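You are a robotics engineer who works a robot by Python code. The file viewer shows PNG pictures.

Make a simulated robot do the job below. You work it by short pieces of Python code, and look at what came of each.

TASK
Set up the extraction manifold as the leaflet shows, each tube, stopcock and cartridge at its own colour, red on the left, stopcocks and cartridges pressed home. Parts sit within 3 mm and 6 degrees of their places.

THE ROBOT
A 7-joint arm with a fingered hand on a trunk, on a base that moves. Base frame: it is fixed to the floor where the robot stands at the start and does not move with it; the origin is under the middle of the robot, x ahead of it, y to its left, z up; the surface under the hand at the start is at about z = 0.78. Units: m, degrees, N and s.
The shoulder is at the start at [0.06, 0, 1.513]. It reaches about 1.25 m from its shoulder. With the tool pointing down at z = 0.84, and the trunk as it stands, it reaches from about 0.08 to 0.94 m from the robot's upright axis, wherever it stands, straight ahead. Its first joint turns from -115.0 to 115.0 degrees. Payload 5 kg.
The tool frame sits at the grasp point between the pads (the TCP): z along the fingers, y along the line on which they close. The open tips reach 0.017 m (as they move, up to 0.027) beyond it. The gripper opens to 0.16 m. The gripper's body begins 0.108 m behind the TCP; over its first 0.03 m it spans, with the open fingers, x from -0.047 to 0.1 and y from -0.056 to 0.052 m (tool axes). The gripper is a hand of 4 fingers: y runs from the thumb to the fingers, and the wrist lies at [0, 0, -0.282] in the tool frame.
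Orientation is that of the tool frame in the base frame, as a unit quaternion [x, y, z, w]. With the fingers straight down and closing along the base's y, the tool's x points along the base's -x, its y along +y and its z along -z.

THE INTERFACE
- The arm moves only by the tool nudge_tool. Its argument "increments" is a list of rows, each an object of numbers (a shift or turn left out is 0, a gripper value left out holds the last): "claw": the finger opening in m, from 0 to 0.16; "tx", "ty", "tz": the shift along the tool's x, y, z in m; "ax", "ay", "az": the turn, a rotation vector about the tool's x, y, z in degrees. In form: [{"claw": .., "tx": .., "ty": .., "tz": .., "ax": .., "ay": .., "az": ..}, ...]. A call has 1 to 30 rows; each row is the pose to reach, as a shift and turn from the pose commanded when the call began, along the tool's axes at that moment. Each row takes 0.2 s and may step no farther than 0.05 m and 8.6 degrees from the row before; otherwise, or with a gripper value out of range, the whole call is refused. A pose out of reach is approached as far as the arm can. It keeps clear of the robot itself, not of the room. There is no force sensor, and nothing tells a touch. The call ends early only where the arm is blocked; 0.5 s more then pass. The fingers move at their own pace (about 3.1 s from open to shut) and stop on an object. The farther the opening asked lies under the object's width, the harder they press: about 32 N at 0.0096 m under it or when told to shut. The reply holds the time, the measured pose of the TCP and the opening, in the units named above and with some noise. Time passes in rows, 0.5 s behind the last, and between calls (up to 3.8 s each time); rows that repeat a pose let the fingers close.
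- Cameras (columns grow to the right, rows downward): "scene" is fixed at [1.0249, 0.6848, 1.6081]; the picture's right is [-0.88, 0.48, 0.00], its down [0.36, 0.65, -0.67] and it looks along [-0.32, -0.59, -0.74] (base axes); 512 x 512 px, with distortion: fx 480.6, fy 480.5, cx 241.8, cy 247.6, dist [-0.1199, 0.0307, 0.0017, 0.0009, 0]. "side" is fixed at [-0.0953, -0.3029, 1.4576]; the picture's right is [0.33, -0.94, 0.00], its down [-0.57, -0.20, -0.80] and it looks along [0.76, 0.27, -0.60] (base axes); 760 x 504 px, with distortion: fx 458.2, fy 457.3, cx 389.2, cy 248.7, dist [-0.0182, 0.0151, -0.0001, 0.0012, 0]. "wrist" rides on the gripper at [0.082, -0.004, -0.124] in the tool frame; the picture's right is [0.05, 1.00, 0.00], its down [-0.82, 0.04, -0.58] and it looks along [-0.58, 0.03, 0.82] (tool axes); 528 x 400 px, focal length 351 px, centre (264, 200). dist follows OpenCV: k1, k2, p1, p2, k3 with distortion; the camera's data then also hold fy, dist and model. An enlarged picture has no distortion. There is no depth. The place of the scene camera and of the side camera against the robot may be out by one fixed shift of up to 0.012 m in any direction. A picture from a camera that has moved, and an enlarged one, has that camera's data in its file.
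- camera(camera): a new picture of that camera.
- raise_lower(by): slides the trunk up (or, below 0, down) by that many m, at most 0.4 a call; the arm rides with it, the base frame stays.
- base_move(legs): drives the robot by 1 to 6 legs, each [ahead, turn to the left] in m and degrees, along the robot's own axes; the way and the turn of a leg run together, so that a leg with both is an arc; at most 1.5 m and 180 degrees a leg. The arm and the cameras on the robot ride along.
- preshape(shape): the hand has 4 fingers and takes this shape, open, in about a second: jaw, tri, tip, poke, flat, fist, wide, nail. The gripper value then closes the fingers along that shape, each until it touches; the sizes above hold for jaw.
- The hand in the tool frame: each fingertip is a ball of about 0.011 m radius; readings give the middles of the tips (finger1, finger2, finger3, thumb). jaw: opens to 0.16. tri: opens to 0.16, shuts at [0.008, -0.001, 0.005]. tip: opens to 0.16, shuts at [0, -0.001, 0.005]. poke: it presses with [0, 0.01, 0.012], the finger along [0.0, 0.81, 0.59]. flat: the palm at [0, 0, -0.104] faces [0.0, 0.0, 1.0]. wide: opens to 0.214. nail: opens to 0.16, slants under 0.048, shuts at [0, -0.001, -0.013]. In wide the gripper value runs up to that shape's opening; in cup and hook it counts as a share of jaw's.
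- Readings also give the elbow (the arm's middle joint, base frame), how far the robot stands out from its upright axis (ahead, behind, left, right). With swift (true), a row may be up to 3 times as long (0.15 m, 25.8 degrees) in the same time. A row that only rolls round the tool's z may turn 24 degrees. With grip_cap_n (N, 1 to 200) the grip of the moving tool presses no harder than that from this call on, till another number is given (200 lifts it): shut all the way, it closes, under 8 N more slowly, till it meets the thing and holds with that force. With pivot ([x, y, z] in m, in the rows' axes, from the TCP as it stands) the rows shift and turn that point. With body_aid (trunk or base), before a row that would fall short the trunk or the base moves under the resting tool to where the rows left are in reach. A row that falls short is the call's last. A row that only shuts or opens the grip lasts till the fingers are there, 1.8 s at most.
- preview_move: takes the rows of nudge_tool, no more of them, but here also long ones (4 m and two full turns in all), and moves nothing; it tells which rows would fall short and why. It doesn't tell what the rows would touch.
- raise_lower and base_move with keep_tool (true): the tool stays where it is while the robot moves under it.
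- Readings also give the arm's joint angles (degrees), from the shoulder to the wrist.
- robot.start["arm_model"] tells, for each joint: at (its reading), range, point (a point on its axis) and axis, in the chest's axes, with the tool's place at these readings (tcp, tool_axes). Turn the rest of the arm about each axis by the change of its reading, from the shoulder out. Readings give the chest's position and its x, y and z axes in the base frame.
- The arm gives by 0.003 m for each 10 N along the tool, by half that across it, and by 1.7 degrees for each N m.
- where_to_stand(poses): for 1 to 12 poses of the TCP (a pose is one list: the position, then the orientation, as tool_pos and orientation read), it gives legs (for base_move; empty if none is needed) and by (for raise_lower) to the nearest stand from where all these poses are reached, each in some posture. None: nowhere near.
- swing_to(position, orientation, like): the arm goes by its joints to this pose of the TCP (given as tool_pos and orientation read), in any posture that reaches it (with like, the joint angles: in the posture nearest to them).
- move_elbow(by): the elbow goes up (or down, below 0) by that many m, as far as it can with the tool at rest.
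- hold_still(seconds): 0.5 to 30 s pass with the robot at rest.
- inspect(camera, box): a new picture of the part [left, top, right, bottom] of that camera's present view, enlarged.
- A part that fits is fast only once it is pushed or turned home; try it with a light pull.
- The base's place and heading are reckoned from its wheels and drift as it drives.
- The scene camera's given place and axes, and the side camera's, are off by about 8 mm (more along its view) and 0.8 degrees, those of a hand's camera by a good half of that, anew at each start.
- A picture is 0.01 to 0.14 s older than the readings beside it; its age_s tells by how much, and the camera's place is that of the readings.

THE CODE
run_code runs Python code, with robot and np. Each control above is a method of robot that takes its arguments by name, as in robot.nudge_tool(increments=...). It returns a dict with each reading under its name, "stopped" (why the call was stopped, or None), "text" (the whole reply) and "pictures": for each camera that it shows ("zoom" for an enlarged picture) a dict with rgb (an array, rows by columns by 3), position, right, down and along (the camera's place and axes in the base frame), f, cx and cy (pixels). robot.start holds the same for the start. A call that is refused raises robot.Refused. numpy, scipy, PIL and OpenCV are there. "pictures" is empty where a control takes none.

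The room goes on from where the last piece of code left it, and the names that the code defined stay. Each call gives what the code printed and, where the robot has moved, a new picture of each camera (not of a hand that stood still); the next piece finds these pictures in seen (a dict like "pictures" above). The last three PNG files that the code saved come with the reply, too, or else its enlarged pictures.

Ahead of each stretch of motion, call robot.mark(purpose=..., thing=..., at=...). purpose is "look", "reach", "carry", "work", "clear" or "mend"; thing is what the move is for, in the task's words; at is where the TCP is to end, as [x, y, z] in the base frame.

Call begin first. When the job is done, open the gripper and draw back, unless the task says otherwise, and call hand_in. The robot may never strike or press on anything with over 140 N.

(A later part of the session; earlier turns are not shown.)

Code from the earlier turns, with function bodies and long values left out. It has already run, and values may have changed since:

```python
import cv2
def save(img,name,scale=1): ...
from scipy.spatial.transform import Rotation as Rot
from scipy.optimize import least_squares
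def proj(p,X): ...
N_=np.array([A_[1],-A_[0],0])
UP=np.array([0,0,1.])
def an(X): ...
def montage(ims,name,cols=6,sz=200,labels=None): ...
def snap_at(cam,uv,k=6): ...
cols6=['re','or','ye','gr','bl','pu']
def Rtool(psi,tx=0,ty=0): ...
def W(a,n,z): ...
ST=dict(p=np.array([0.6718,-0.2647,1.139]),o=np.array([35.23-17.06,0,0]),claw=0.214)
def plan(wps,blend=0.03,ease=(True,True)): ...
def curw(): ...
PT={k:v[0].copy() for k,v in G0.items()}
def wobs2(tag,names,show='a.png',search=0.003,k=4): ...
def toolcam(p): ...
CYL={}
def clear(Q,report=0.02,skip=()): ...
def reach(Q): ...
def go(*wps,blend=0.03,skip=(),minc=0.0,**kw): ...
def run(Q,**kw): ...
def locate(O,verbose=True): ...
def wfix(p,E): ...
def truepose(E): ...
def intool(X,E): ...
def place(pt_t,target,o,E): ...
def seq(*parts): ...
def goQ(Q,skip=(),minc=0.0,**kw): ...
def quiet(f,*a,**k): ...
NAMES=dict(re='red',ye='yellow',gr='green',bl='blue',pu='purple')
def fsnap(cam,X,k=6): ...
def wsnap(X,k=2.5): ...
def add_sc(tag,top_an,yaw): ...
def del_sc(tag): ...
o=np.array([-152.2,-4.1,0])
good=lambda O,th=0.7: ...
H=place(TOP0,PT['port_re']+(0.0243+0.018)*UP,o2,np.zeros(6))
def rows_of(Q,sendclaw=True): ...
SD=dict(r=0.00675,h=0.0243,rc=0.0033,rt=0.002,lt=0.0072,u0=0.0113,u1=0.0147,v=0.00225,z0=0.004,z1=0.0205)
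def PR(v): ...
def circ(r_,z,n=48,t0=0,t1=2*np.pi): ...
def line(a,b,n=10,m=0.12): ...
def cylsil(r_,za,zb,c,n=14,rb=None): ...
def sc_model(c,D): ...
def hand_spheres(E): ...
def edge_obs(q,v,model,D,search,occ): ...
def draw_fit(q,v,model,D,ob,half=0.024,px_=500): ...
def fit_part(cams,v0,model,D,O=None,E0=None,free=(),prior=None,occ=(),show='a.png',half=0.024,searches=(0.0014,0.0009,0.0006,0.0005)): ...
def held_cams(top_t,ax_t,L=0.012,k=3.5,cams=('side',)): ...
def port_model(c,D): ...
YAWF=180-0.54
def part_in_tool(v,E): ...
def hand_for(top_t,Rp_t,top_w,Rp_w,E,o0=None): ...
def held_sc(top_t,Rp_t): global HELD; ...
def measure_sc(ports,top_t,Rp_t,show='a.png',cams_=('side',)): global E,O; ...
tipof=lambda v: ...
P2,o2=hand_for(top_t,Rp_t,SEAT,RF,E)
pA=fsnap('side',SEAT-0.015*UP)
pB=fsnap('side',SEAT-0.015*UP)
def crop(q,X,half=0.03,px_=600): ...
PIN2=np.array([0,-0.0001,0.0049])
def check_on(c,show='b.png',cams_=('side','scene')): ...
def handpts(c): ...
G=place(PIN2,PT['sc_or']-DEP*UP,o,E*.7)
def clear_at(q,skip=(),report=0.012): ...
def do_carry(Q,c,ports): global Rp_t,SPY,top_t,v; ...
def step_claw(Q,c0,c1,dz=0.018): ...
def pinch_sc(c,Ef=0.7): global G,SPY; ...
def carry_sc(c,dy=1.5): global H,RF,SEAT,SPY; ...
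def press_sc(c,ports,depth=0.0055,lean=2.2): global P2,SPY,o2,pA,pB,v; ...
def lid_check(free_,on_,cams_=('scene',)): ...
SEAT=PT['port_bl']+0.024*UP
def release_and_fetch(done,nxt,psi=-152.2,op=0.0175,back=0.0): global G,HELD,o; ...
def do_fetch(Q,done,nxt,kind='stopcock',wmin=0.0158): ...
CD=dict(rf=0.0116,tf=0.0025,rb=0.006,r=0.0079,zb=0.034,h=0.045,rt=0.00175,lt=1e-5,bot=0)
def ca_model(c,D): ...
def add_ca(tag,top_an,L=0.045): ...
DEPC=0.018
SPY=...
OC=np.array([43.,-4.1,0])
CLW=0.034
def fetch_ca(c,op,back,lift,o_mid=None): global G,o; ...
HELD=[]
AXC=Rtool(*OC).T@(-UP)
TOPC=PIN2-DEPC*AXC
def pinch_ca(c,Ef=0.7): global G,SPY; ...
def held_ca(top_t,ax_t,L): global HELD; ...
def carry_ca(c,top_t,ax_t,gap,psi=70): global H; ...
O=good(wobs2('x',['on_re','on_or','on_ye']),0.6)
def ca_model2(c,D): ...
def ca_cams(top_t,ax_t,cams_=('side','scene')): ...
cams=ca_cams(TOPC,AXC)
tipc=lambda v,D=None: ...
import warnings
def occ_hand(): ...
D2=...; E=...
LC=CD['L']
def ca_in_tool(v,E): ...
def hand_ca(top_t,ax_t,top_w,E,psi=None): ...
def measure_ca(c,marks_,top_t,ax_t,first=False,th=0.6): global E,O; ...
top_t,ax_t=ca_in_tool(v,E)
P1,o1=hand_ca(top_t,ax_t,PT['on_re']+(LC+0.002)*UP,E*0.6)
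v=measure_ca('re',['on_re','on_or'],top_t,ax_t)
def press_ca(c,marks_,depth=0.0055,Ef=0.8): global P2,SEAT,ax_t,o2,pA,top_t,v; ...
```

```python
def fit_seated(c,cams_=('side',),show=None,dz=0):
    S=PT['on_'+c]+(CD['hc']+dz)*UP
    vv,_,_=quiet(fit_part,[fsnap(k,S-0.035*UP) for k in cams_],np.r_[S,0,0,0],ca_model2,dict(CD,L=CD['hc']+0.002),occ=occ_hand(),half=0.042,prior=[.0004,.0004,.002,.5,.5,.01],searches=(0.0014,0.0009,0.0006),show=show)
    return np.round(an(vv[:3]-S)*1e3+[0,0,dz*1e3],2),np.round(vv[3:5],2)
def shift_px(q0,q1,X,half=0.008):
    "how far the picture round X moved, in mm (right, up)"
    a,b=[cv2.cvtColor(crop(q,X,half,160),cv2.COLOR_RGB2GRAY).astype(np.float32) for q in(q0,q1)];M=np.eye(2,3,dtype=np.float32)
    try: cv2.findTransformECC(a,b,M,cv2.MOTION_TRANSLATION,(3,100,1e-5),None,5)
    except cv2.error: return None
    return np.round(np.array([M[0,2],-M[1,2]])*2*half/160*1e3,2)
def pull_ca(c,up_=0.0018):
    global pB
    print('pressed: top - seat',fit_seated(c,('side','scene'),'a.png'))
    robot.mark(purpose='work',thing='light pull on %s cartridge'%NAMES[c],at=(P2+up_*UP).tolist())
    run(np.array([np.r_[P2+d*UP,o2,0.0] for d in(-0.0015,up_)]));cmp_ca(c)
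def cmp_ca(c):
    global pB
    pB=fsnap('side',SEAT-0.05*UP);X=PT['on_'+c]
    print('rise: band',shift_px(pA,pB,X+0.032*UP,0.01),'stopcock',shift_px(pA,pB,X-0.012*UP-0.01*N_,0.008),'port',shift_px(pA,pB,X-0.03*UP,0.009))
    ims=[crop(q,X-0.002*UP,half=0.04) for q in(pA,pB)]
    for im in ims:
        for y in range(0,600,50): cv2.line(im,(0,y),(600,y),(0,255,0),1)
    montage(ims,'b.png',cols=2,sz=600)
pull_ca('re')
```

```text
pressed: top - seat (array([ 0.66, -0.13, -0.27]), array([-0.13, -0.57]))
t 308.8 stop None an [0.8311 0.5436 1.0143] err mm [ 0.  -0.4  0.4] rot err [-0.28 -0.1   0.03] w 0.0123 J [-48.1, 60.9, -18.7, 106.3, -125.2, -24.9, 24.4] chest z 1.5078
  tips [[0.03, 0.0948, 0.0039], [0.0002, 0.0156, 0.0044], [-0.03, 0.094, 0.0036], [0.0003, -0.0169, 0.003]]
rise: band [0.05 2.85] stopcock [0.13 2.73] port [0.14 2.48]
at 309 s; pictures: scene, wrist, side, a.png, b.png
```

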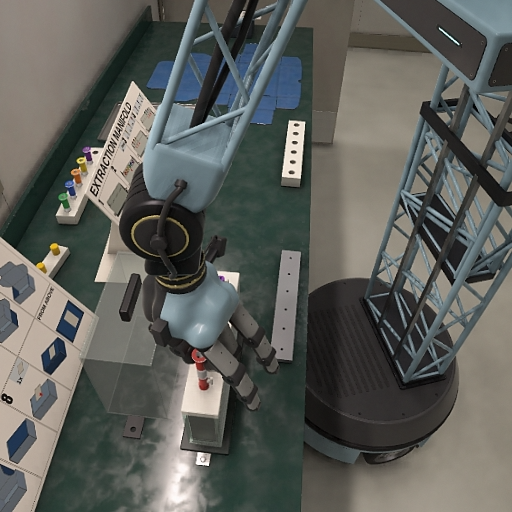

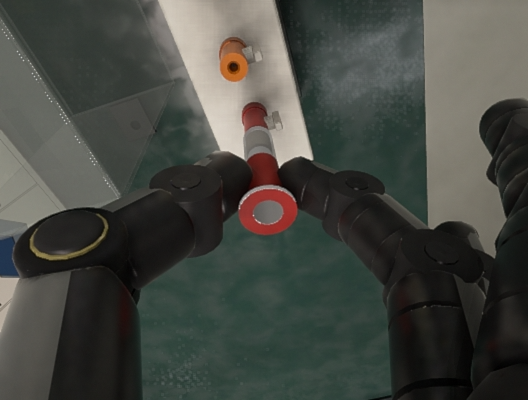

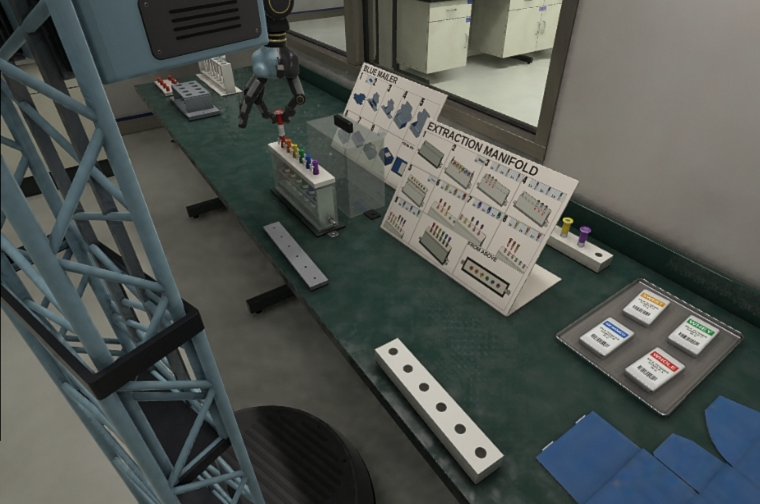

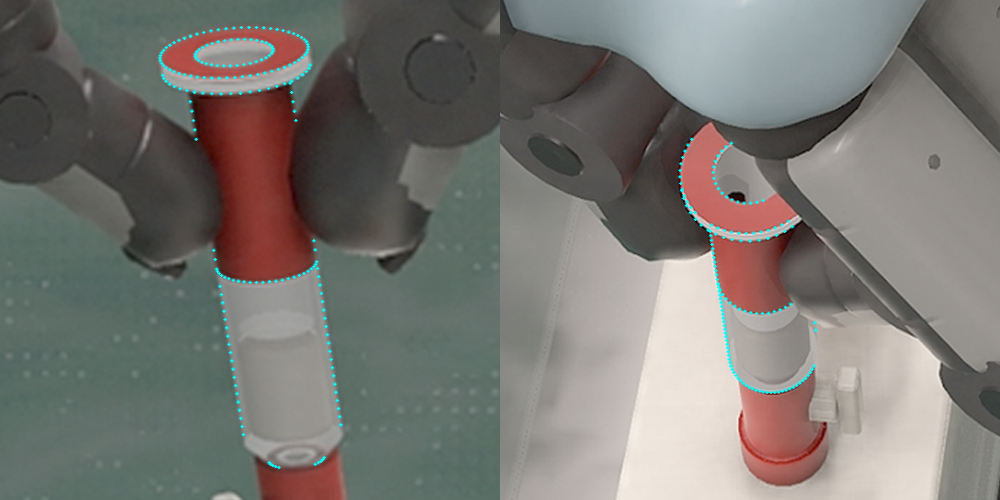

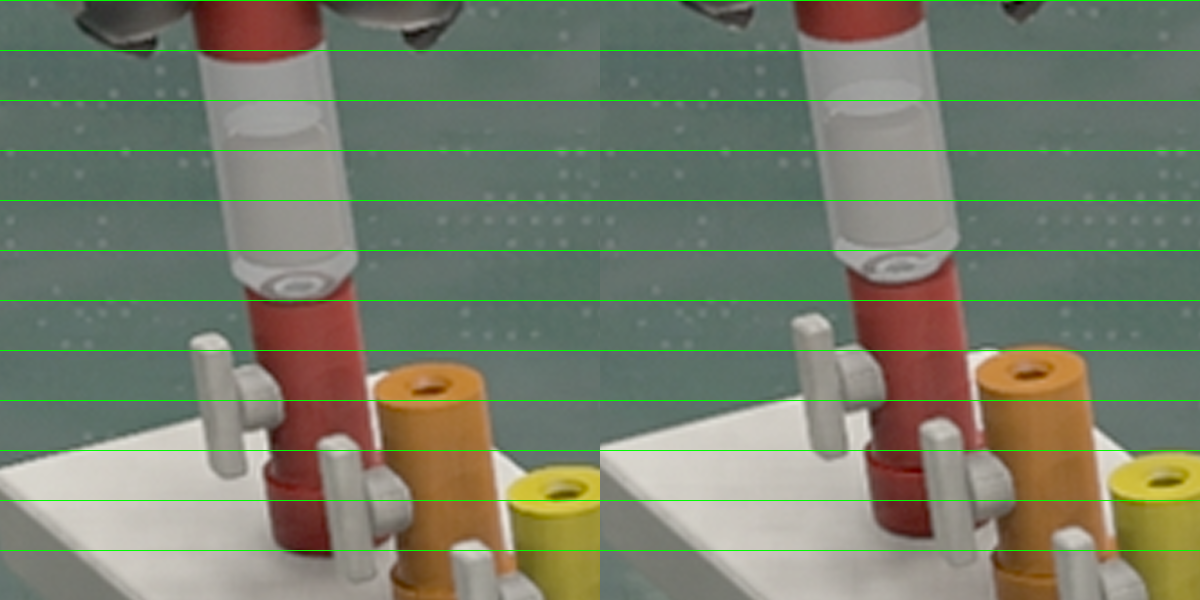

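```python
def fetch_ca(done,c,back):
    global G,o,HELD
    HELD=[];add_ca('up_'+done,an(PT['on_'+done])+[0,0,CD['hc']],0.0667)
    P0=ST['p']-back*UP;o0=ST['o'].copy();o=OC.copy();G=place(PIN2,PT['ca_'+c]-DEPC*UP,o,np.zeros(6));g=an(G);p0=an(P0);V=0.049
    wps=[dict(p=P0+0.03*UP,v=0.02,b=0.004),dict(p=P0+0.065*UP,v=0.035,b=0.025),dict(p=W(p0[0]+(g[0]-p0[0])*0.4,p0[1]+(g[1]-p0[1])*0.4,1.092),o=(o0*0.6+o*0.4),b=0.08,v=V),
         dict(p=W(g[0],g[1],1.108),o=o,b=0.065,v=V),dict(p=G+0.07*UP,b=0.01,v=V),dict(p=G+0.036*UP,v=0.014)]
    Q=seq([np.r_[P0,o0,CLW]],dict(wps=wps));s0=ST['claw'];ST['claw']=CLW
    ok=reach(Q);cl={k:tuple(map(float,x)) for k,x in clear(Q[1:],report=0.02).items()};ST['claw']=s0;print(len(Q),ok,cl)
    if not ok[0] or any(x[0]<(2 if k.startswith('up_'+done) else 5) for k,x in cl.items()): raise RuntimeError('path not clear')
    return Q
def on_check(cs=cols6,cams_=('scene','side')):
    out={}
    for c in cs:
        v0=np.r_[PT['on_'+c],0,0,YAWF]
        vv,_,_=quiet(fit_part,[fsnap(k,v0[:3]-0.012*UP) for k in cams_],v0,sc_model,dict(SD,lt=1e-5),show=None,searches=(0.0012,0.0008,0.0005),prior=[.001,.001,.0005,.2,.2,5]);out[c]=vv[:3]-v0[:3];print(c,np.round(an(out[c])*1e3,2),round(vv[5]-YAWF,1))
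    return out
def ca_check(cs,show='b.png'):
    ims=[]
    for c in cs:
        S=PT['on_'+c]+CD['hc']*UP
        vv,_,_=quiet(fit_part,[fsnap(k,S-0.035*UP) for k in('side','scene')],np.r_[S,0,0,0],ca_model2,dict(CD,L=CD['hc']+0.002),half=0.042,prior=[.002,.002,.002,2,2,.01],searches=(0.0014,0.0009,0.0006),show=show)
        print('cartridge',c,'top - seat',np.round(an(vv[:3]-S)*1e3,2),'tilt',np.round(vv[3:5],2))
Q=fetch_ca('re','or',0.003)
do_fetch(Q,'re','ca_or',kind='cartridge',wmin=0.03)
O=good(wobs2('h',['ca_or','ca_ye','ca_pu','ca_bl','ca_gr']),0.45);E=locate(O)
d=on_check(cols6[1:]);ca_check(['re'])
```

```text
25 (True, 'every row is in reach') {'wall': (16.5, 19.0, 54.0), 'ca_or': (12.3, 24.0, 36.0), 'ca_ye': (14.6, 24.0, 36.0), 'ca_bl': (18.0, 24.0, 12.0), 'ca_or_b': (15.0, 24.0, 36.0), 'ca_ye_b': (17.5, 24.0, 36.0), 'up_re': (4.6, 2.0, 12.0), 'up_re_b': (8.3, 1.0, 12.0)}
t 310.7 stop None an [0.8319 0.5444 1.0114] err mm [0.8 0.4 0.5] rot err [-0.28 -0.1   0.03] w 0.0323 J [-48.0, 61.2, -18.6, 106.1, -125.0, -24.7, 24.3] chest z 1.5079
  tips [[0.0298, 0.1211, -0.0107], [0.0005, 0.028, 0.0074], [-0.0296, 0.1244, -0.0143], [0.0001, -0.0292, 0.003]]
t 315.9 stop None an [0.2514 0.9762 0.8809] err mm [0.3 0.4 0.5] rot err [-0.19  0.2  -0.2 ] w 0.0323 J [10.9, 90.1, -32.2, 56.7, -129.3, -49.0, 14.2] chest z 1.5059
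  tips [[0.0292, 0.1244, -0.0147], [0.0005, 0.028, 0.0074], [-0.0296, 0.1244, -0.0143], [0.0001, -0.0292, 0.003]]
ca_or [-0.97 -1.29  0.  ] 11.24 0.97
ca_ye [-0.19 -1.58  0.  ] 11.26 0.92
ca_pu [ 0.31 -1.49  0.  ] 11.24 0.5
ca_bl [-1.63 -1.08  0.  ] 11.18 0.54
ca_gr [-2.28 -1.11  0.  ] 11.23 0.5
true-cmd [-0.5  -0.52  1.38] [-0.06  0.12 -0.08] max res mm 0.21
or [-0.04  0.14  0.17] 0.3
ye [0.25 0.16 0.12] 1.5
gr [ 0.26  0.05 -0.08] 1.8
bl [ 0.17  0.03 -0.03] 2.3
pu [ 0.05 -0.03 -0.08] 2.0
cartridge re top - seat [ 1.56 -0.32 -0.21] tilt [-0.52 -1.35]
at 316 s; pictures: scene, wrist, side, c.png, a.png, b.png
```

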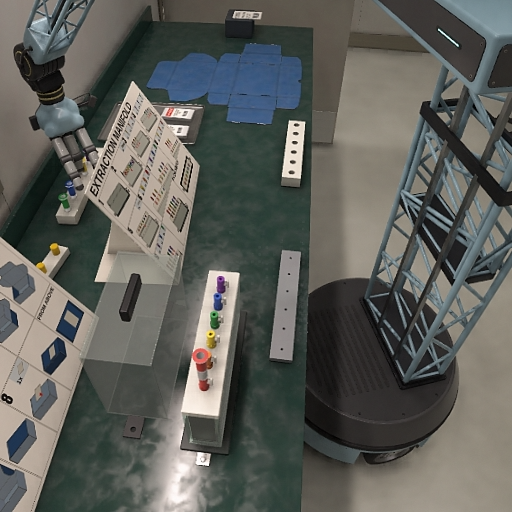

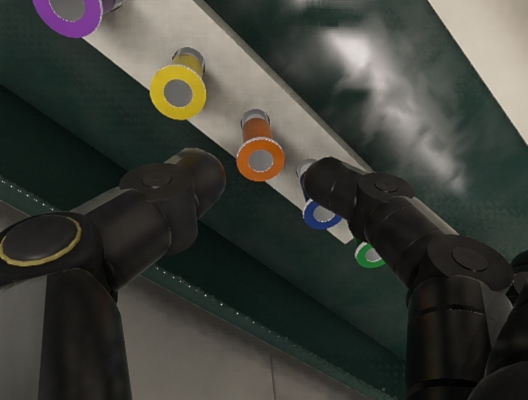

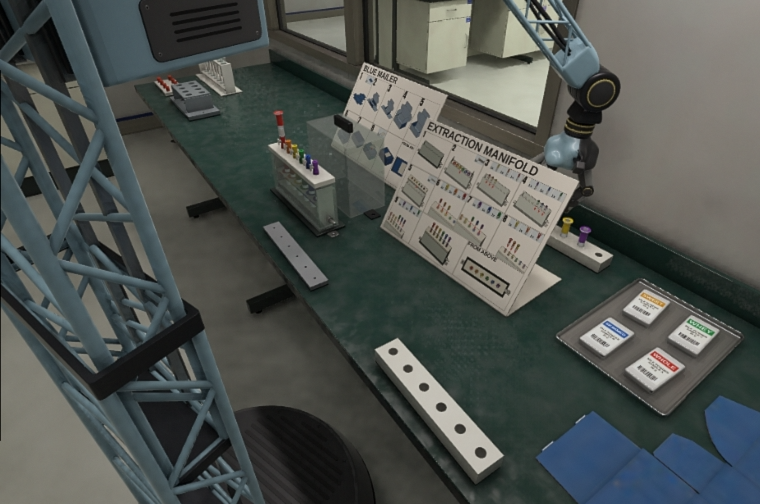

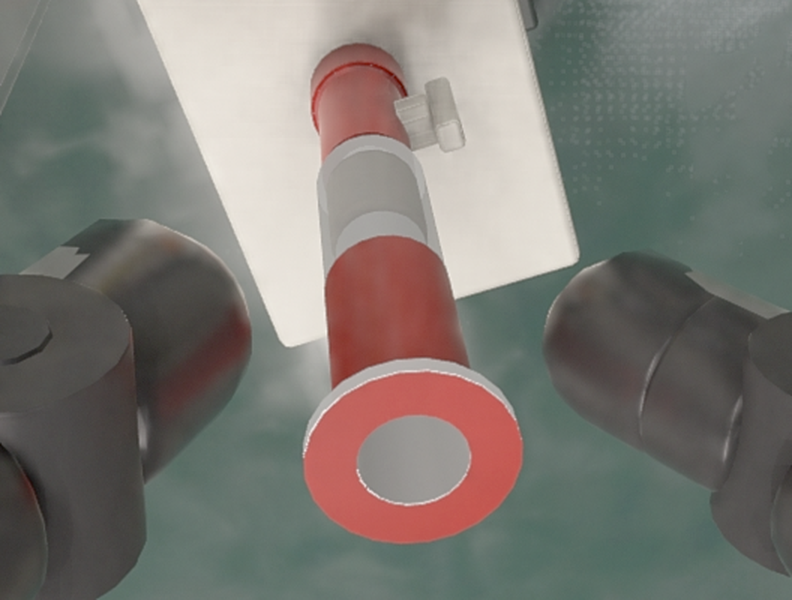

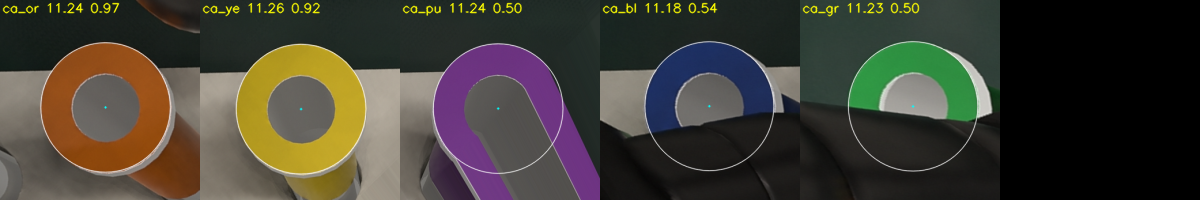

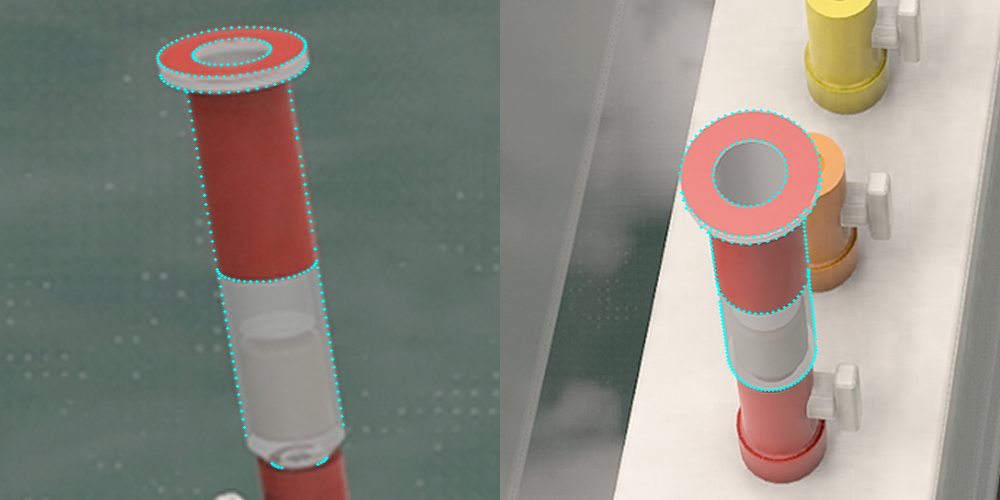

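```python
def down_ca(c,Eg):
    global G,E,O
    G=place(PIN2,PT['ca_'+c]-DEPC*UP,o,np.r_[Eg,0,0,0])
    goQ(plan([dict(p=G,v=0.013)]),minc=0.002)
    O=good(quiet(wobs2,'h',['ca_'+k for k in cols6 if 'ca_'+k in CYL],show=None),0.45);E=locate(O)
    pw=wsnap(PT['ca_'+c]-0.018*UP,k=2.8);pw['cam']='ref'
    vv,_,_=quiet(fit_part,[pw],np.r_[PT['ca_'+c],0,0,0],ca_model,CD,prior=[.002,.002,.003,.1,.1,.01],half=0.03)
    x=intool(vv[:3]-DEPC*UP,E);print([o_['name'] for o_ in O],'barrel at pinch, tool',np.round((x-PIN2)*1e3,2));return x-PIN2
dx=down_ca('or',W(-0.0008,-0.0007,-0.0005))
```

```text
4 rows; every row is in reach ; {'caholder': (14.8, 4.0, 36.0), 'wall': (15.8, 4.0, 54.0), 'ca_or': (4.5, 3.0, 12.0), 'ca_ye': (7.6, 4.0, 39.0), 'ca_bl': (7.9, 4.0, 15.0), 'ca_or_b': (8.2, 3.0, 12.0), 'ca_ye_b': (11.3, 4.0, 39.0), 'ca_bl_b': (11.6, 4.0, 15.0), 'leaflet': (16.9, 4.0, 24.0)}
t 317.1 stop None an [0.252  0.9769 0.8455] err mm [0.2 0.5 0.6] rot err [-0.19  0.2  -0.2 ] w 0.0323 J [11.7, 94.3, -32.6, 51.6, -128.8, -49.1, 15.7] chest z 1.5059
  tips [[0.0292, 0.1244, -0.0147], [0.0005, 0.028, 0.0074], [-0.0296, 0.1244, -0.0143], [0.0001, -0.0292, 0.003]]
true-cmd [-0.23  0.35  1.02] [ 0.02  0.12 -0.06] max res mm 0.15
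['ca_or', 'ca_ye', 'ca_gr', 'ca_bl'] barrel at pinch, tool [1.48 0.15 1.09]
at 317 s; pictures: scene, wrist, side, a.png
```

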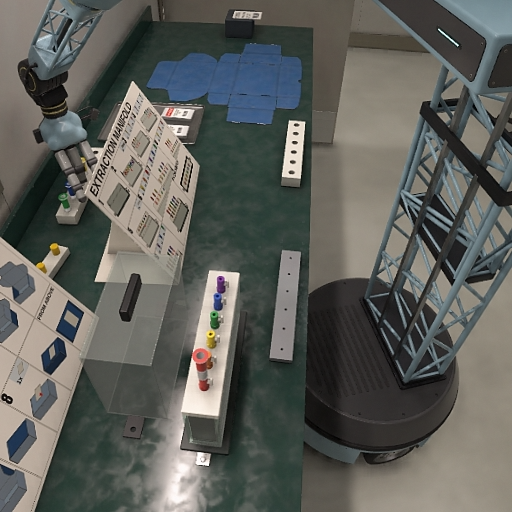

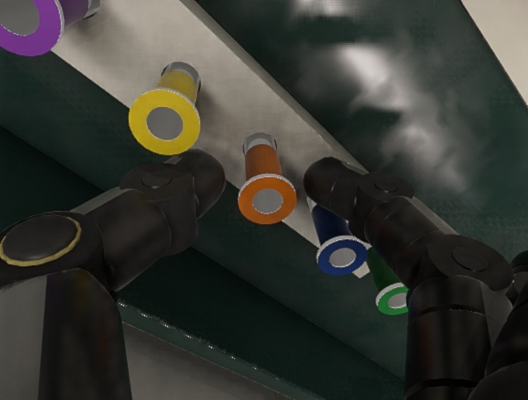

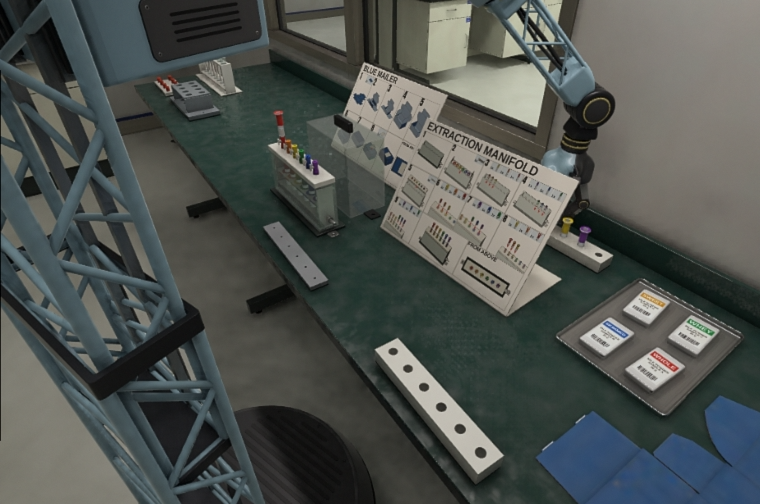

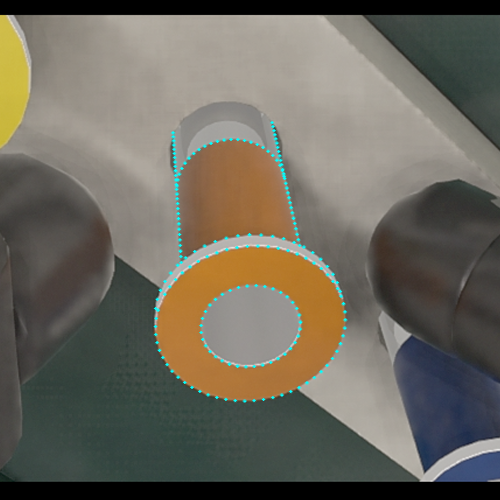

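```python
def close_ca(c,dx):
    global SPY,top_t,ax_t
    SPY=0.094;d=np.array([dx[0],dx[1]*0.7,dx[2]*0.5]);P=ST['p']+(Rtool(*o)@d if np.abs(d[:2]).max()>0.0005 else 0)
    Q=([np.r_[P,o,CLW-0.008]] if np.abs(d[:2]).max()>0.0005 else [])+[np.r_[P,o,0.0]]
    r=goQ(np.array(Q),skip=('ca_'+c+'_b',),grip_cap_n=10,minc=0.0003)
    pw=toolcam(snap_at('wrist',proj(toolcam(curw()),TOPC+0.02*AXC)[0],k=2.8));pw=wfix(pw,np.zeros(6));pw['cam']='ref';t,R=truepose(np.zeros(6))
    vv,_,_=quiet(fit_part,[pw],np.r_[t+R@TOPC,0,0,0],ca_model,CD,prior=[.002,.002,.002,2,2,.01],half=0.03,occ=np.r_[hand_spheres(np.zeros(6))[:48]],searches=(0.002,0.0012,0.0008,0.0005),show='b.png')
    top_t,ax_t=ca_in_tool(vv,np.zeros(6));print('top in tool',np.round(top_t*1e3,2),'tilt',np.round(vv[3:5],2))
    if not(0.009<r['width']<0.016) or np.linalg.norm((top_t-TOPC))>0.004: raise RuntimeError('odd grasp')
    CYL.pop('ca_'+c);CYL.pop('ca_'+c+'_b')
def bring_ca(c,marks_,gap=0.005):
    global v
    Q=carry_ca(c,top_t,AXC,gap);robot.mark(purpose='carry',thing=NAMES[c]+' cartridge',at=H.tolist())
    goQ(Q,skip=('table','caholder'),minc=0.003,grip_cap_n=20)
    v=measure_ca(c,marks_,top_t,AXC,first=True)
for c in cols6[1:]: PT['on_'+c]=PT['on_'+c]+W(0.0001,0.00007,0)
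close_ca('or',dx);bring_ca('or',['on_ye'])
```

```text
2 rows; every row is in reach ; {'caholder': (14.5, 1.0, 36.0), 'wall': (16.2, 1.0, 54.0), 'ca_or': (1.9, 2.0, 38.0), 'ca_ye': (5.8, 1.0, 40.0), 'ca_gr': (13.6, 2.0, 4.0), 'ca_bl': (8.4, 1.0, 15.0), 'ca_ye_b': (9.5, 1.0, 40.0), 'ca_gr_b': (17.2, 2.0, 4.0), 'ca_bl_b': (12.1, 1.0, 15.0), 'leaflet': (15.6, 1.0, 24.0)}
t 319.0 stop None an [0.2493 0.975  0.8458] err mm [-1.7 -0.3  1.5] rot err [-0.28  0.27 -0.21] w 0.0118 J [11.8, 94.2, -32.5, 52.0, -128.7, -48.9, 15.4] chest z 1.5059
  tips [[0.0309, 0.1128, -0.0043], [-0.0003, 0.0142, 0.0049], [-0.0305, 0.1117, -0.0041], [0.0, -0.0175, 0.0037]]
top in tool [ -0.38   1.34 -13.33] tilt [ 0.62 -0.07]
26
26 rows; every row is in reach ; {'wall': (17.0, 1.0, 54.0), 'ca_ye': (6.4, 1.0, 40.0), 'ca_gr': (14.3, 1.0, 3.0), 'ca_bl': (9.4, 1.0, 16.0), 'on_or': (5.2, 26.0, 61.0), 'on_or_lv': (13.4, 26.0, 61.0), 'on_or_hub': (13.8, 26.0, 61.0), 'ca_ye_b': (10.0, 1.0, 40.0), 'ca_gr_b': (17.8, 1.0, 4.0), 'ca_bl_b': (13.0, 1.0, 16.0), 'up_re': (13.6, 25.0, 12.0), 'up_re_b': (17.3, 25.0, 12.0)}
t 324.6 stop None an [0.7945 0.5443 1.0238] err mm [-0.1 -0.1 -0.9] rot err [ 0.24 -0.15 -0.07] w 0.011 J [-45.4, 58.5, -17.8, 110.7, -123.7, -23.3, 19.6] chest z 1.5056
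  tips [[0.0303, 0.0952, 0.005], [0.0, 0.0142, 0.0064], [-0.0303, 0.0952, 0.0057], [0.0001, -0.0173, 0.0026]]
true-cmd [-0.36  0.13 -0.32] [ 0.12 -0.05  0.03] max res mm 0.02
pts [210, 226, 150] med res 0.31 top [0.7955 0.5449 1.0375] tilt a,n / yaw [ 0.16 -0.69  0.  ] {}
['on_ye'] E [-0.18  0.36 -0.43] top in tool [ -1.     1.26 -13.25] tip - hole [0.03 0.5  4.49]
at 325 s; pictures: scene, wrist, side, b.png, a.png
```

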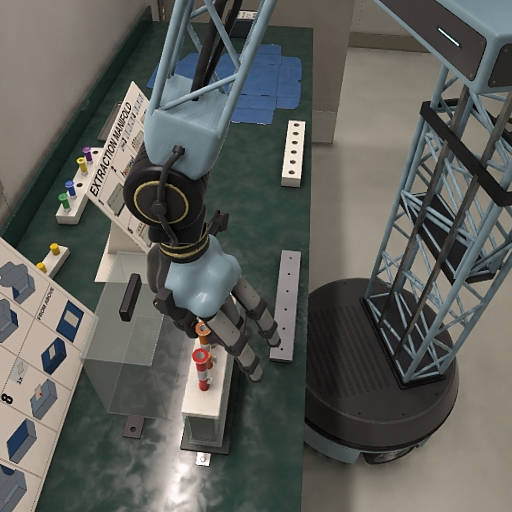

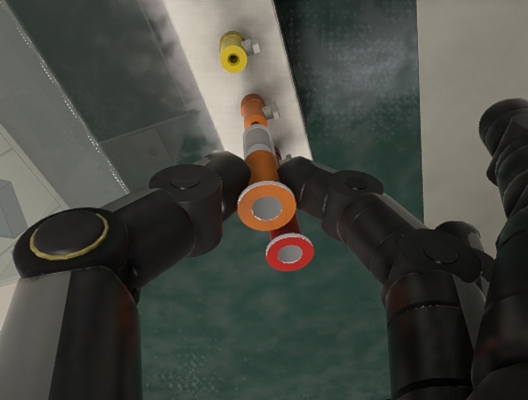

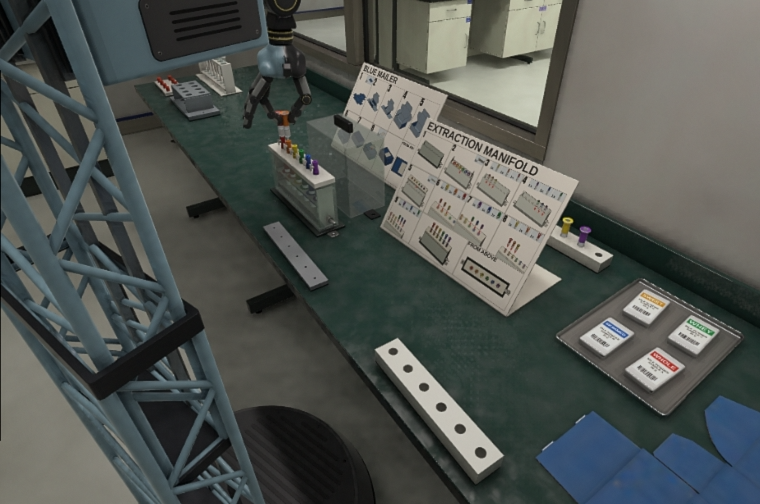

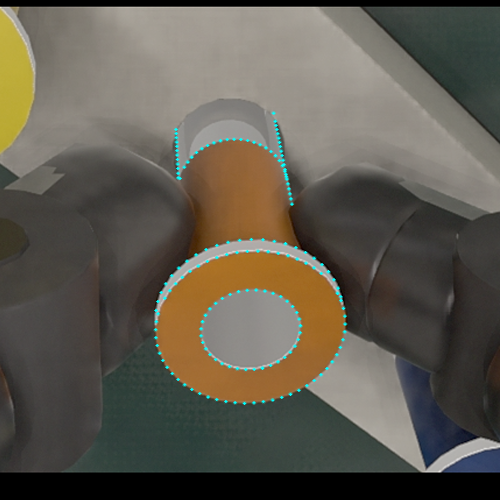

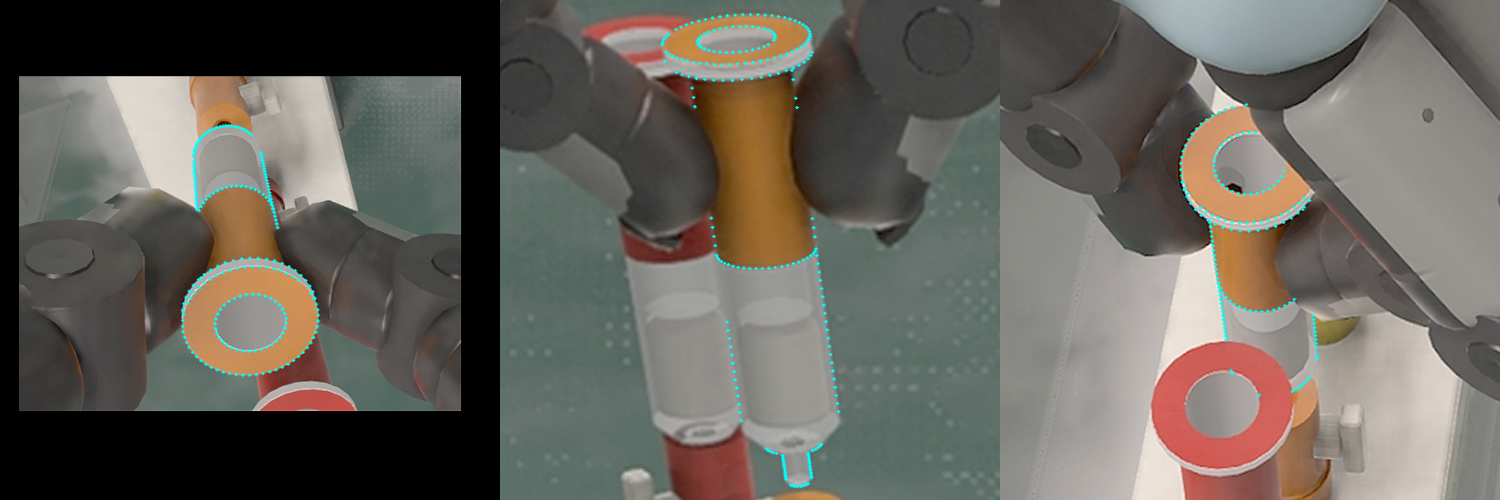

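```python
def press_ca(c,depth=0.006,Ef=0.7):
    global P2,o2,v,pA,SEAT,top_t,ax_t
    top_t,ax_t=ca_in_tool(v,E);held_ca(top_t,ax_t,LC);SEAT=PT['on_'+c]+CD['hc']*UP
    Eu=E.copy();Eu[:3]=Ef*E[:3]+(1-Ef)*W(-0.0003,0.0001,0);Eu[3:]*=0.7
    P2,o2=hand_ca(top_t,ax_t,SEAT,Eu);print('move',np.round(an(P2-ST['p'])*1e3,2),np.round(o2,2))
    cl=clear_at(np.r_[P2-0.002*UP,o2,0.0],('on_'+c,'on_'+c+'_lv','on_'+c+'_hub'),0.012);print(cl)
    if min([x[0] for x in cl.values()]+[9])<2: raise RuntimeError('tight')
    robot.mark(purpose='work',thing='press %s cartridge home'%NAMES[c],at=(P2-depth*UP).tolist())
    z0=(ST['p']-P2)[2];Q=np.array([np.r_[P2+d*UP,o2,0.0] for d in(min(0.0082,z0-0.0008),0.005,0.002,-0.001,-0.0038,-depth)])
    run(Q);pA=fsnap('side',SEAT-0.05*UP)
def pull_ca(c,up_=0.0):
    d,tl=fit_seated(c,('side','scene'),'a.png');print('pressed: top - seat',d,tl)
    if d[2]>0.3: raise RuntimeError('not down')
    robot.mark(purpose='work',thing='light pull on %s cartridge'%NAMES[c],at=(P2+up_*UP).tolist())
    run(np.array([np.r_[P2+d*UP,o2,0.0] for d in(-0.0025,up_)]));cmp_ca(c)
press_ca('or');pull_ca('or')
```

```text
move [ -0.71  -0.58 -11.18] [70.   -4.25 -0.63]
{}
t 326.1 stop None an [0.7937 0.5445 1.0121] err mm [-0.2  0.7  4.6] rot err [ 0.01 -0.02 -0.07] w 0.0112 J [-43.6, 59.4, -15.7, 110.7, -121.9, -21.1, 17.1] chest z 1.5057
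  tips [[0.0303, 0.0952, 0.005], [0.0009, 0.0151, 0.0064], [-0.0303, 0.0952, 0.0057], [0.0001, -0.0173, 0.0026]]
pressed: top - seat [ 0.26 -0.14 -0.23] [-0.28 -0.25]
t 326.8 stop None an [0.793  0.5436 1.0129] err mm [-0.9 -0.2 -0.6] rot err [ 0.15 -0.2   0.08] w 0.0114 J [-43.7, 59.2, -15.9, 110.8, -122.0, -21.3, 17.2] chest z 1.5054
  tips [[0.0303, 0.0952, 0.005], [0.0009, 0.0151, 0.0064], [-0.0303, 0.0952, 0.0057], [0.0001, -0.0173, 0.0026]]
rise: band [-0.04  0.12] stopcock [ 0. -0.] port [0.   0.01]
at 327 s; pictures: scene, wrist, side, a.png, b.png
```

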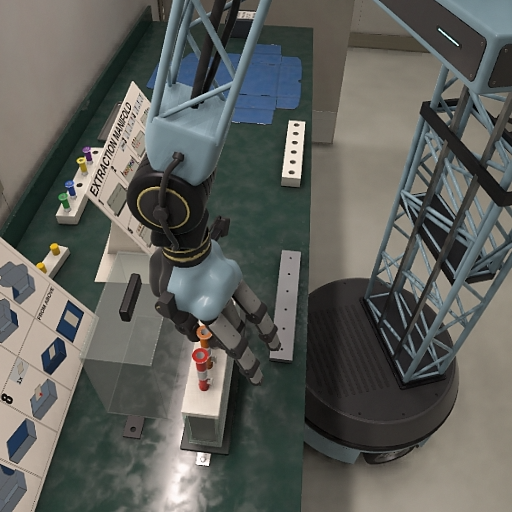

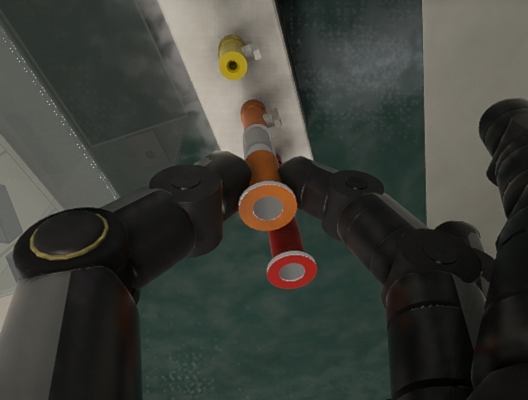

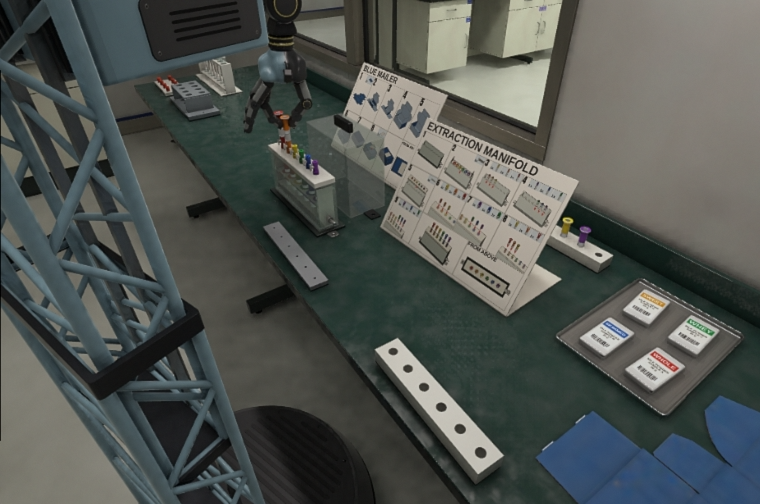

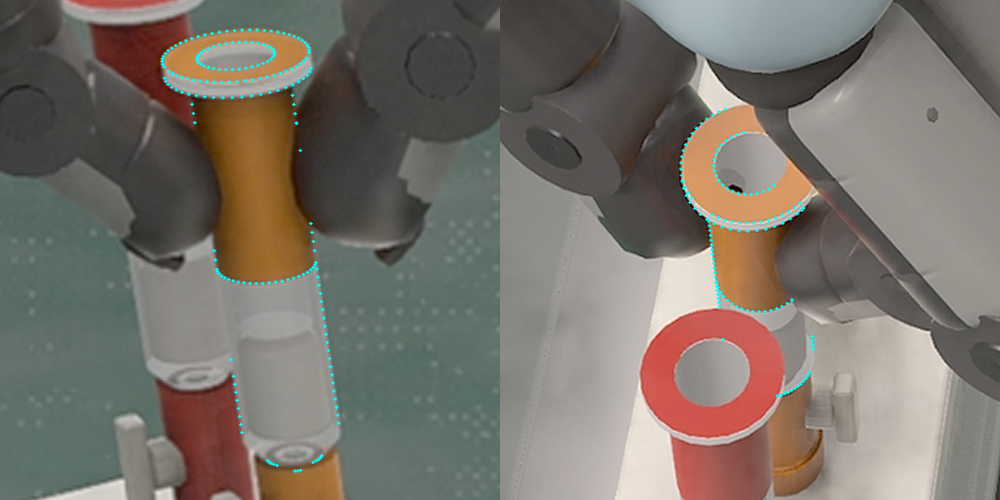

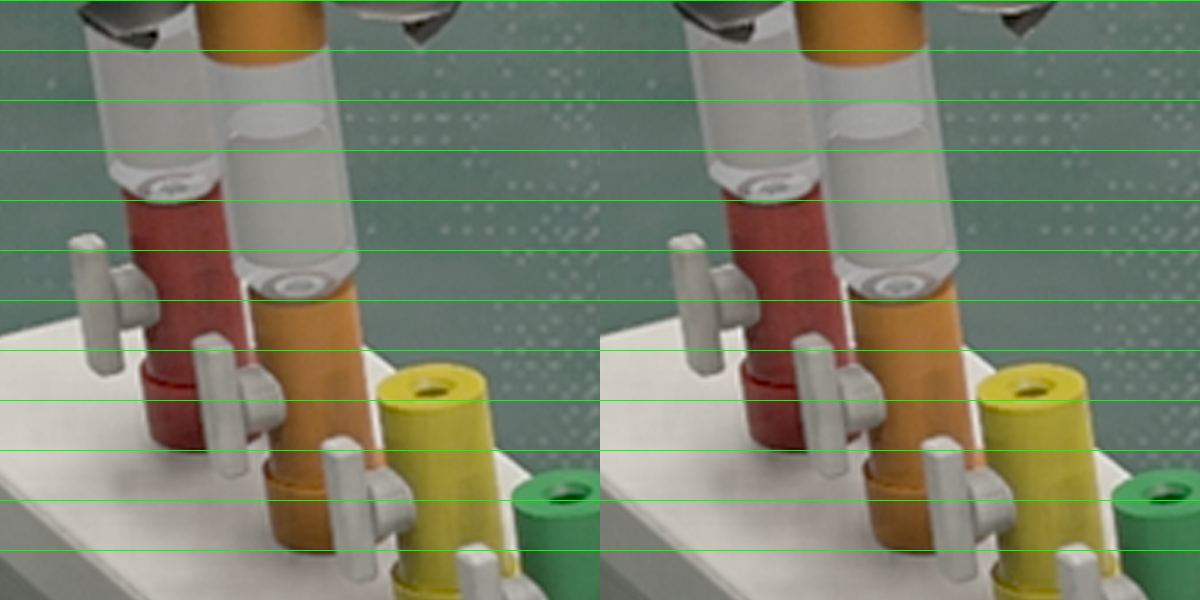

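```python
run(np.array([np.r_[ST['p']+0.0014*UP,ST['o'],0.0]]));cmp_ca('or')
```

```text
t 327.2 stop None an [0.7939 0.5447 1.014 ] err mm [ 0.1  0.9 -0.9] rot err [ 0.15 -0.2   0.08] w 0.0113 J [-43.8, 59.1, -16.0, 110.9, -122.0, -21.4, 17.3] chest z 1.5056
  tips [[0.0303, 0.0952, 0.005], [0.0009, 0.0151, 0.0064], [-0.0303, 0.0952, 0.0057], [0.0001, -0.0173, 0.0026]]
rise: band [-0.21  1.09] stopcock [0.01 1.  ] port [0.04 0.86]
at 327 s; pictures: scene, wrist, side, b.png
```

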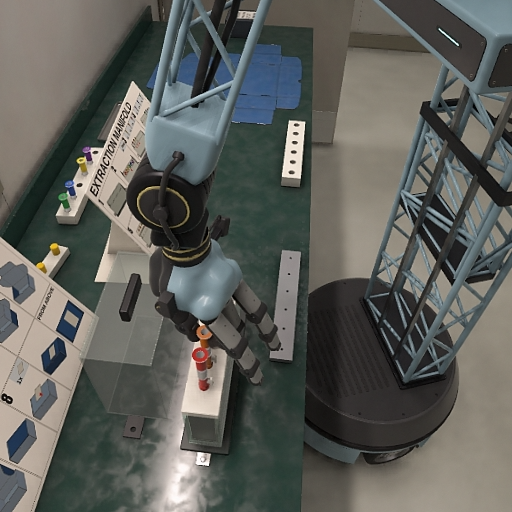

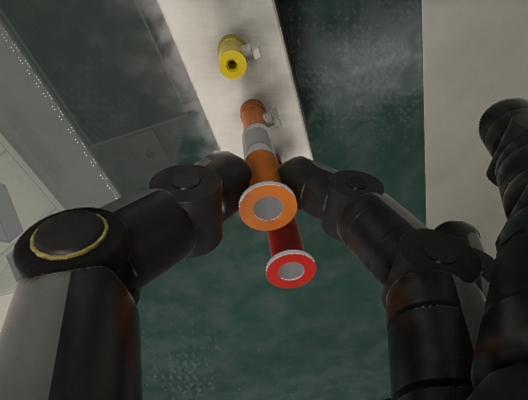

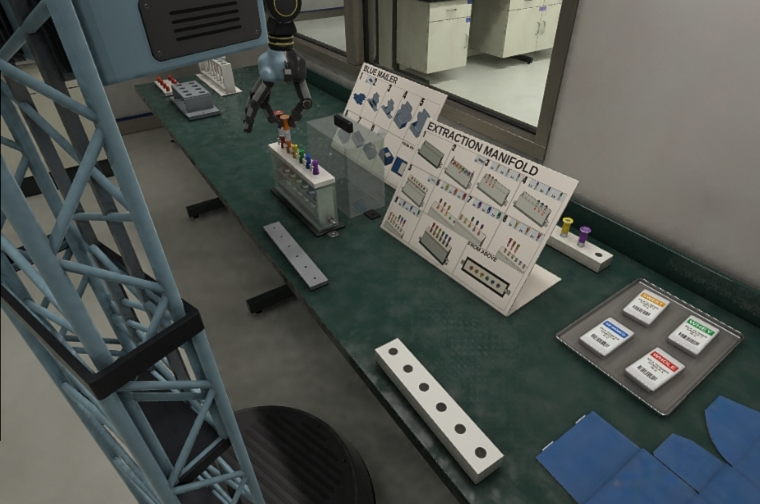

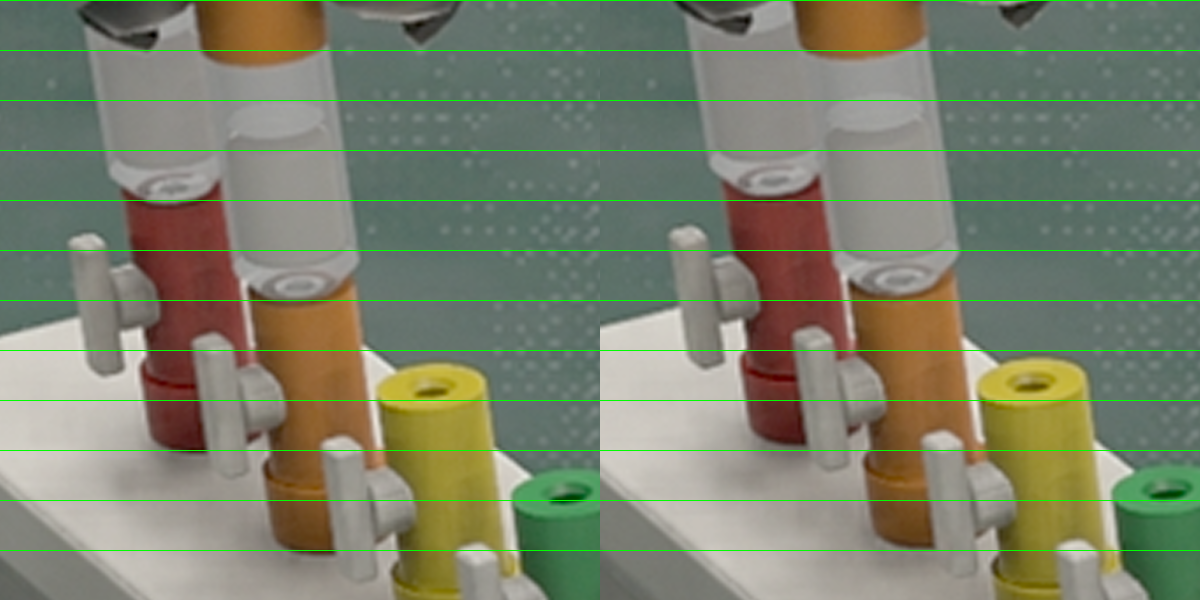

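```python
def fetch_ca(done,c,back):
    global G,o,HELD
    HELD=[];add_ca('up_'+done,an(PT['on_'+done])+[0,0,CD['hc']],0.0667)
    P0=ST['p']-back*UP;o0=ST['o'].copy();o=OC.copy();G=place(PIN2,PT['ca_'+c]-DEPC*UP,o,np.r_[W(-0.0003,0,0.0003),0,0,0]);g=an(G);p0=an(P0);V=0.049
    wps=[dict(p=P0+0.03*UP,v=0.02,b=0.004),dict(p=P0+0.065*UP,v=0.035,b=0.025),dict(p=W(p0[0]+(g[0]-p0[0])*0.4,p0[1]+(g[1]-p0[1])*0.4,1.092),o=(o0*0.6+o*0.4),b=0.08,v=V),
         dict(p=W(g[0],g[1],1.108),o=o,b=0.065,v=V),dict(p=G+0.075*UP,b=0.01,v=V),dict(p=G+0.04*UP,v=0.02,b=0.002),dict(p=G,v=0.014)]
    Q=seq([np.r_[P0,o0,CLW]],dict(wps=wps));s0=ST['claw'];ST['claw']=CLW
    ok=reach(Q);cl={k:tuple(map(float,x)) for k,x in clear(Q[1:],report=0.02).items()};ST['claw']=s0;print(len(Q),ok,cl)
    if not ok[0] or any(x[0]<(3 if k.startswith(('up_'+done,'ca_'+c)) else 5) for k,x in cl.items()): raise RuntimeError('path not clear')
    return Q
def centre_ca(c):
    global E,O
    O=good(quiet(wobs2,'h',['ca_'+k for k in cols6 if 'ca_'+k in CYL],show=None),0.45);E=locate(O)
    pw=wsnap(PT['ca_'+c]-0.018*UP,k=2.8);pw['cam']='ref'
    vv,_,_=quiet(fit_part,[pw],np.r_[PT['ca_'+c],0,0,0],ca_model,CD,prior=[.002,.002,.003,.1,.1,.01],half=0.03)
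    x=intool(vv[:3]-DEPC*UP,E);print([o_['name'] for o_ in O],'barrel at pinch, tool',np.round((x-PIN2)*1e3,2));return x-PIN2
Q=fetch_ca('or','ye',0.0014)
do_fetch(Q,'or','ca_ye',kind='cartridge',wmin=0.03)
dx=centre_ca('ye');d=on_check(cols6[2:]);ca_check(['re','or'])
```

```text
28 (True, 'every row is in reach') {'caholder': (13.9, 27.0, 36.0), 'wall': (15.2, 20.0, 54.0), 'ca_ye': (4.6, 26.0, 12.0), 'ca_pu': (6.9, 27.0, 39.0), 'ca_ye_b': (8.3, 26.0, 12.0), 'ca_pu_b': (10.6, 27.0, 39.0), 'up_re': (16.9, 2.0, 12.0), 'up_or': (4.8, 2.0, 12.0), 'up_or_b': (8.5, 1.0, 12.0), 'leaflet': (14.7, 27.0, 24.0)}
t 329.1 stop None an [0.7943 0.5447 1.014 ] err mm [0.5 0.9 0.5] rot err [ 0.17 -0.04  0.07] w 0.0346 J [-43.8, 59.2, -16.0, 110.8, -122.0, -21.4, 17.3] chest z 1.5056
  tips [[0.0297, 0.1237, -0.0156], [0.0001, 0.0281, 0.0057], [-0.0299, 0.1213, -0.0124], [-0.0001, -0.0287, 0.0039]]
t 334.9 stop None an [0.2035 0.9762 0.8439] err mm [ 0.3 -0.9 -0.1] rot err [0.22 0.16 0.04] w 0.0346 J [15.8, 95.5, -32.9, 48.5, -130.3, -50.7, 14.3] chest z 1.5047
  tips [[0.0298, 0.1246, -0.0148], [0.0001, 0.0281, 0.0057], [-0.03, 0.1253, -0.0142], [-0.0001, -0.0287, 0.0039]]
true-cmd [-0.53 -1.39  0.09] [0.23 0.06 0.04] max res mm 0.16
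['ca_ye', 'ca_bl', 'ca_pu'] barrel at pinch, tool [-0.99 -0.68 -0.46]
ye [0.2  0.1  0.12] -0.1
gr [ 0.2  -0.03 -0.08] 1.4
bl [ 0.12 -0.05 -0.03] 2.3
pu [-0.02 -0.11 -0.06] 1.4
cartridge re top - seat [ 1.16 -0.12 -0.19] tilt [-0.39 -0.98]
cartridge or top - seat [ 1.09 -0.27 -0.2 ] tilt [-0.35 -1.06]
at 335 s; pictures: scene, wrist, side, c.png, a.png, b.png
```

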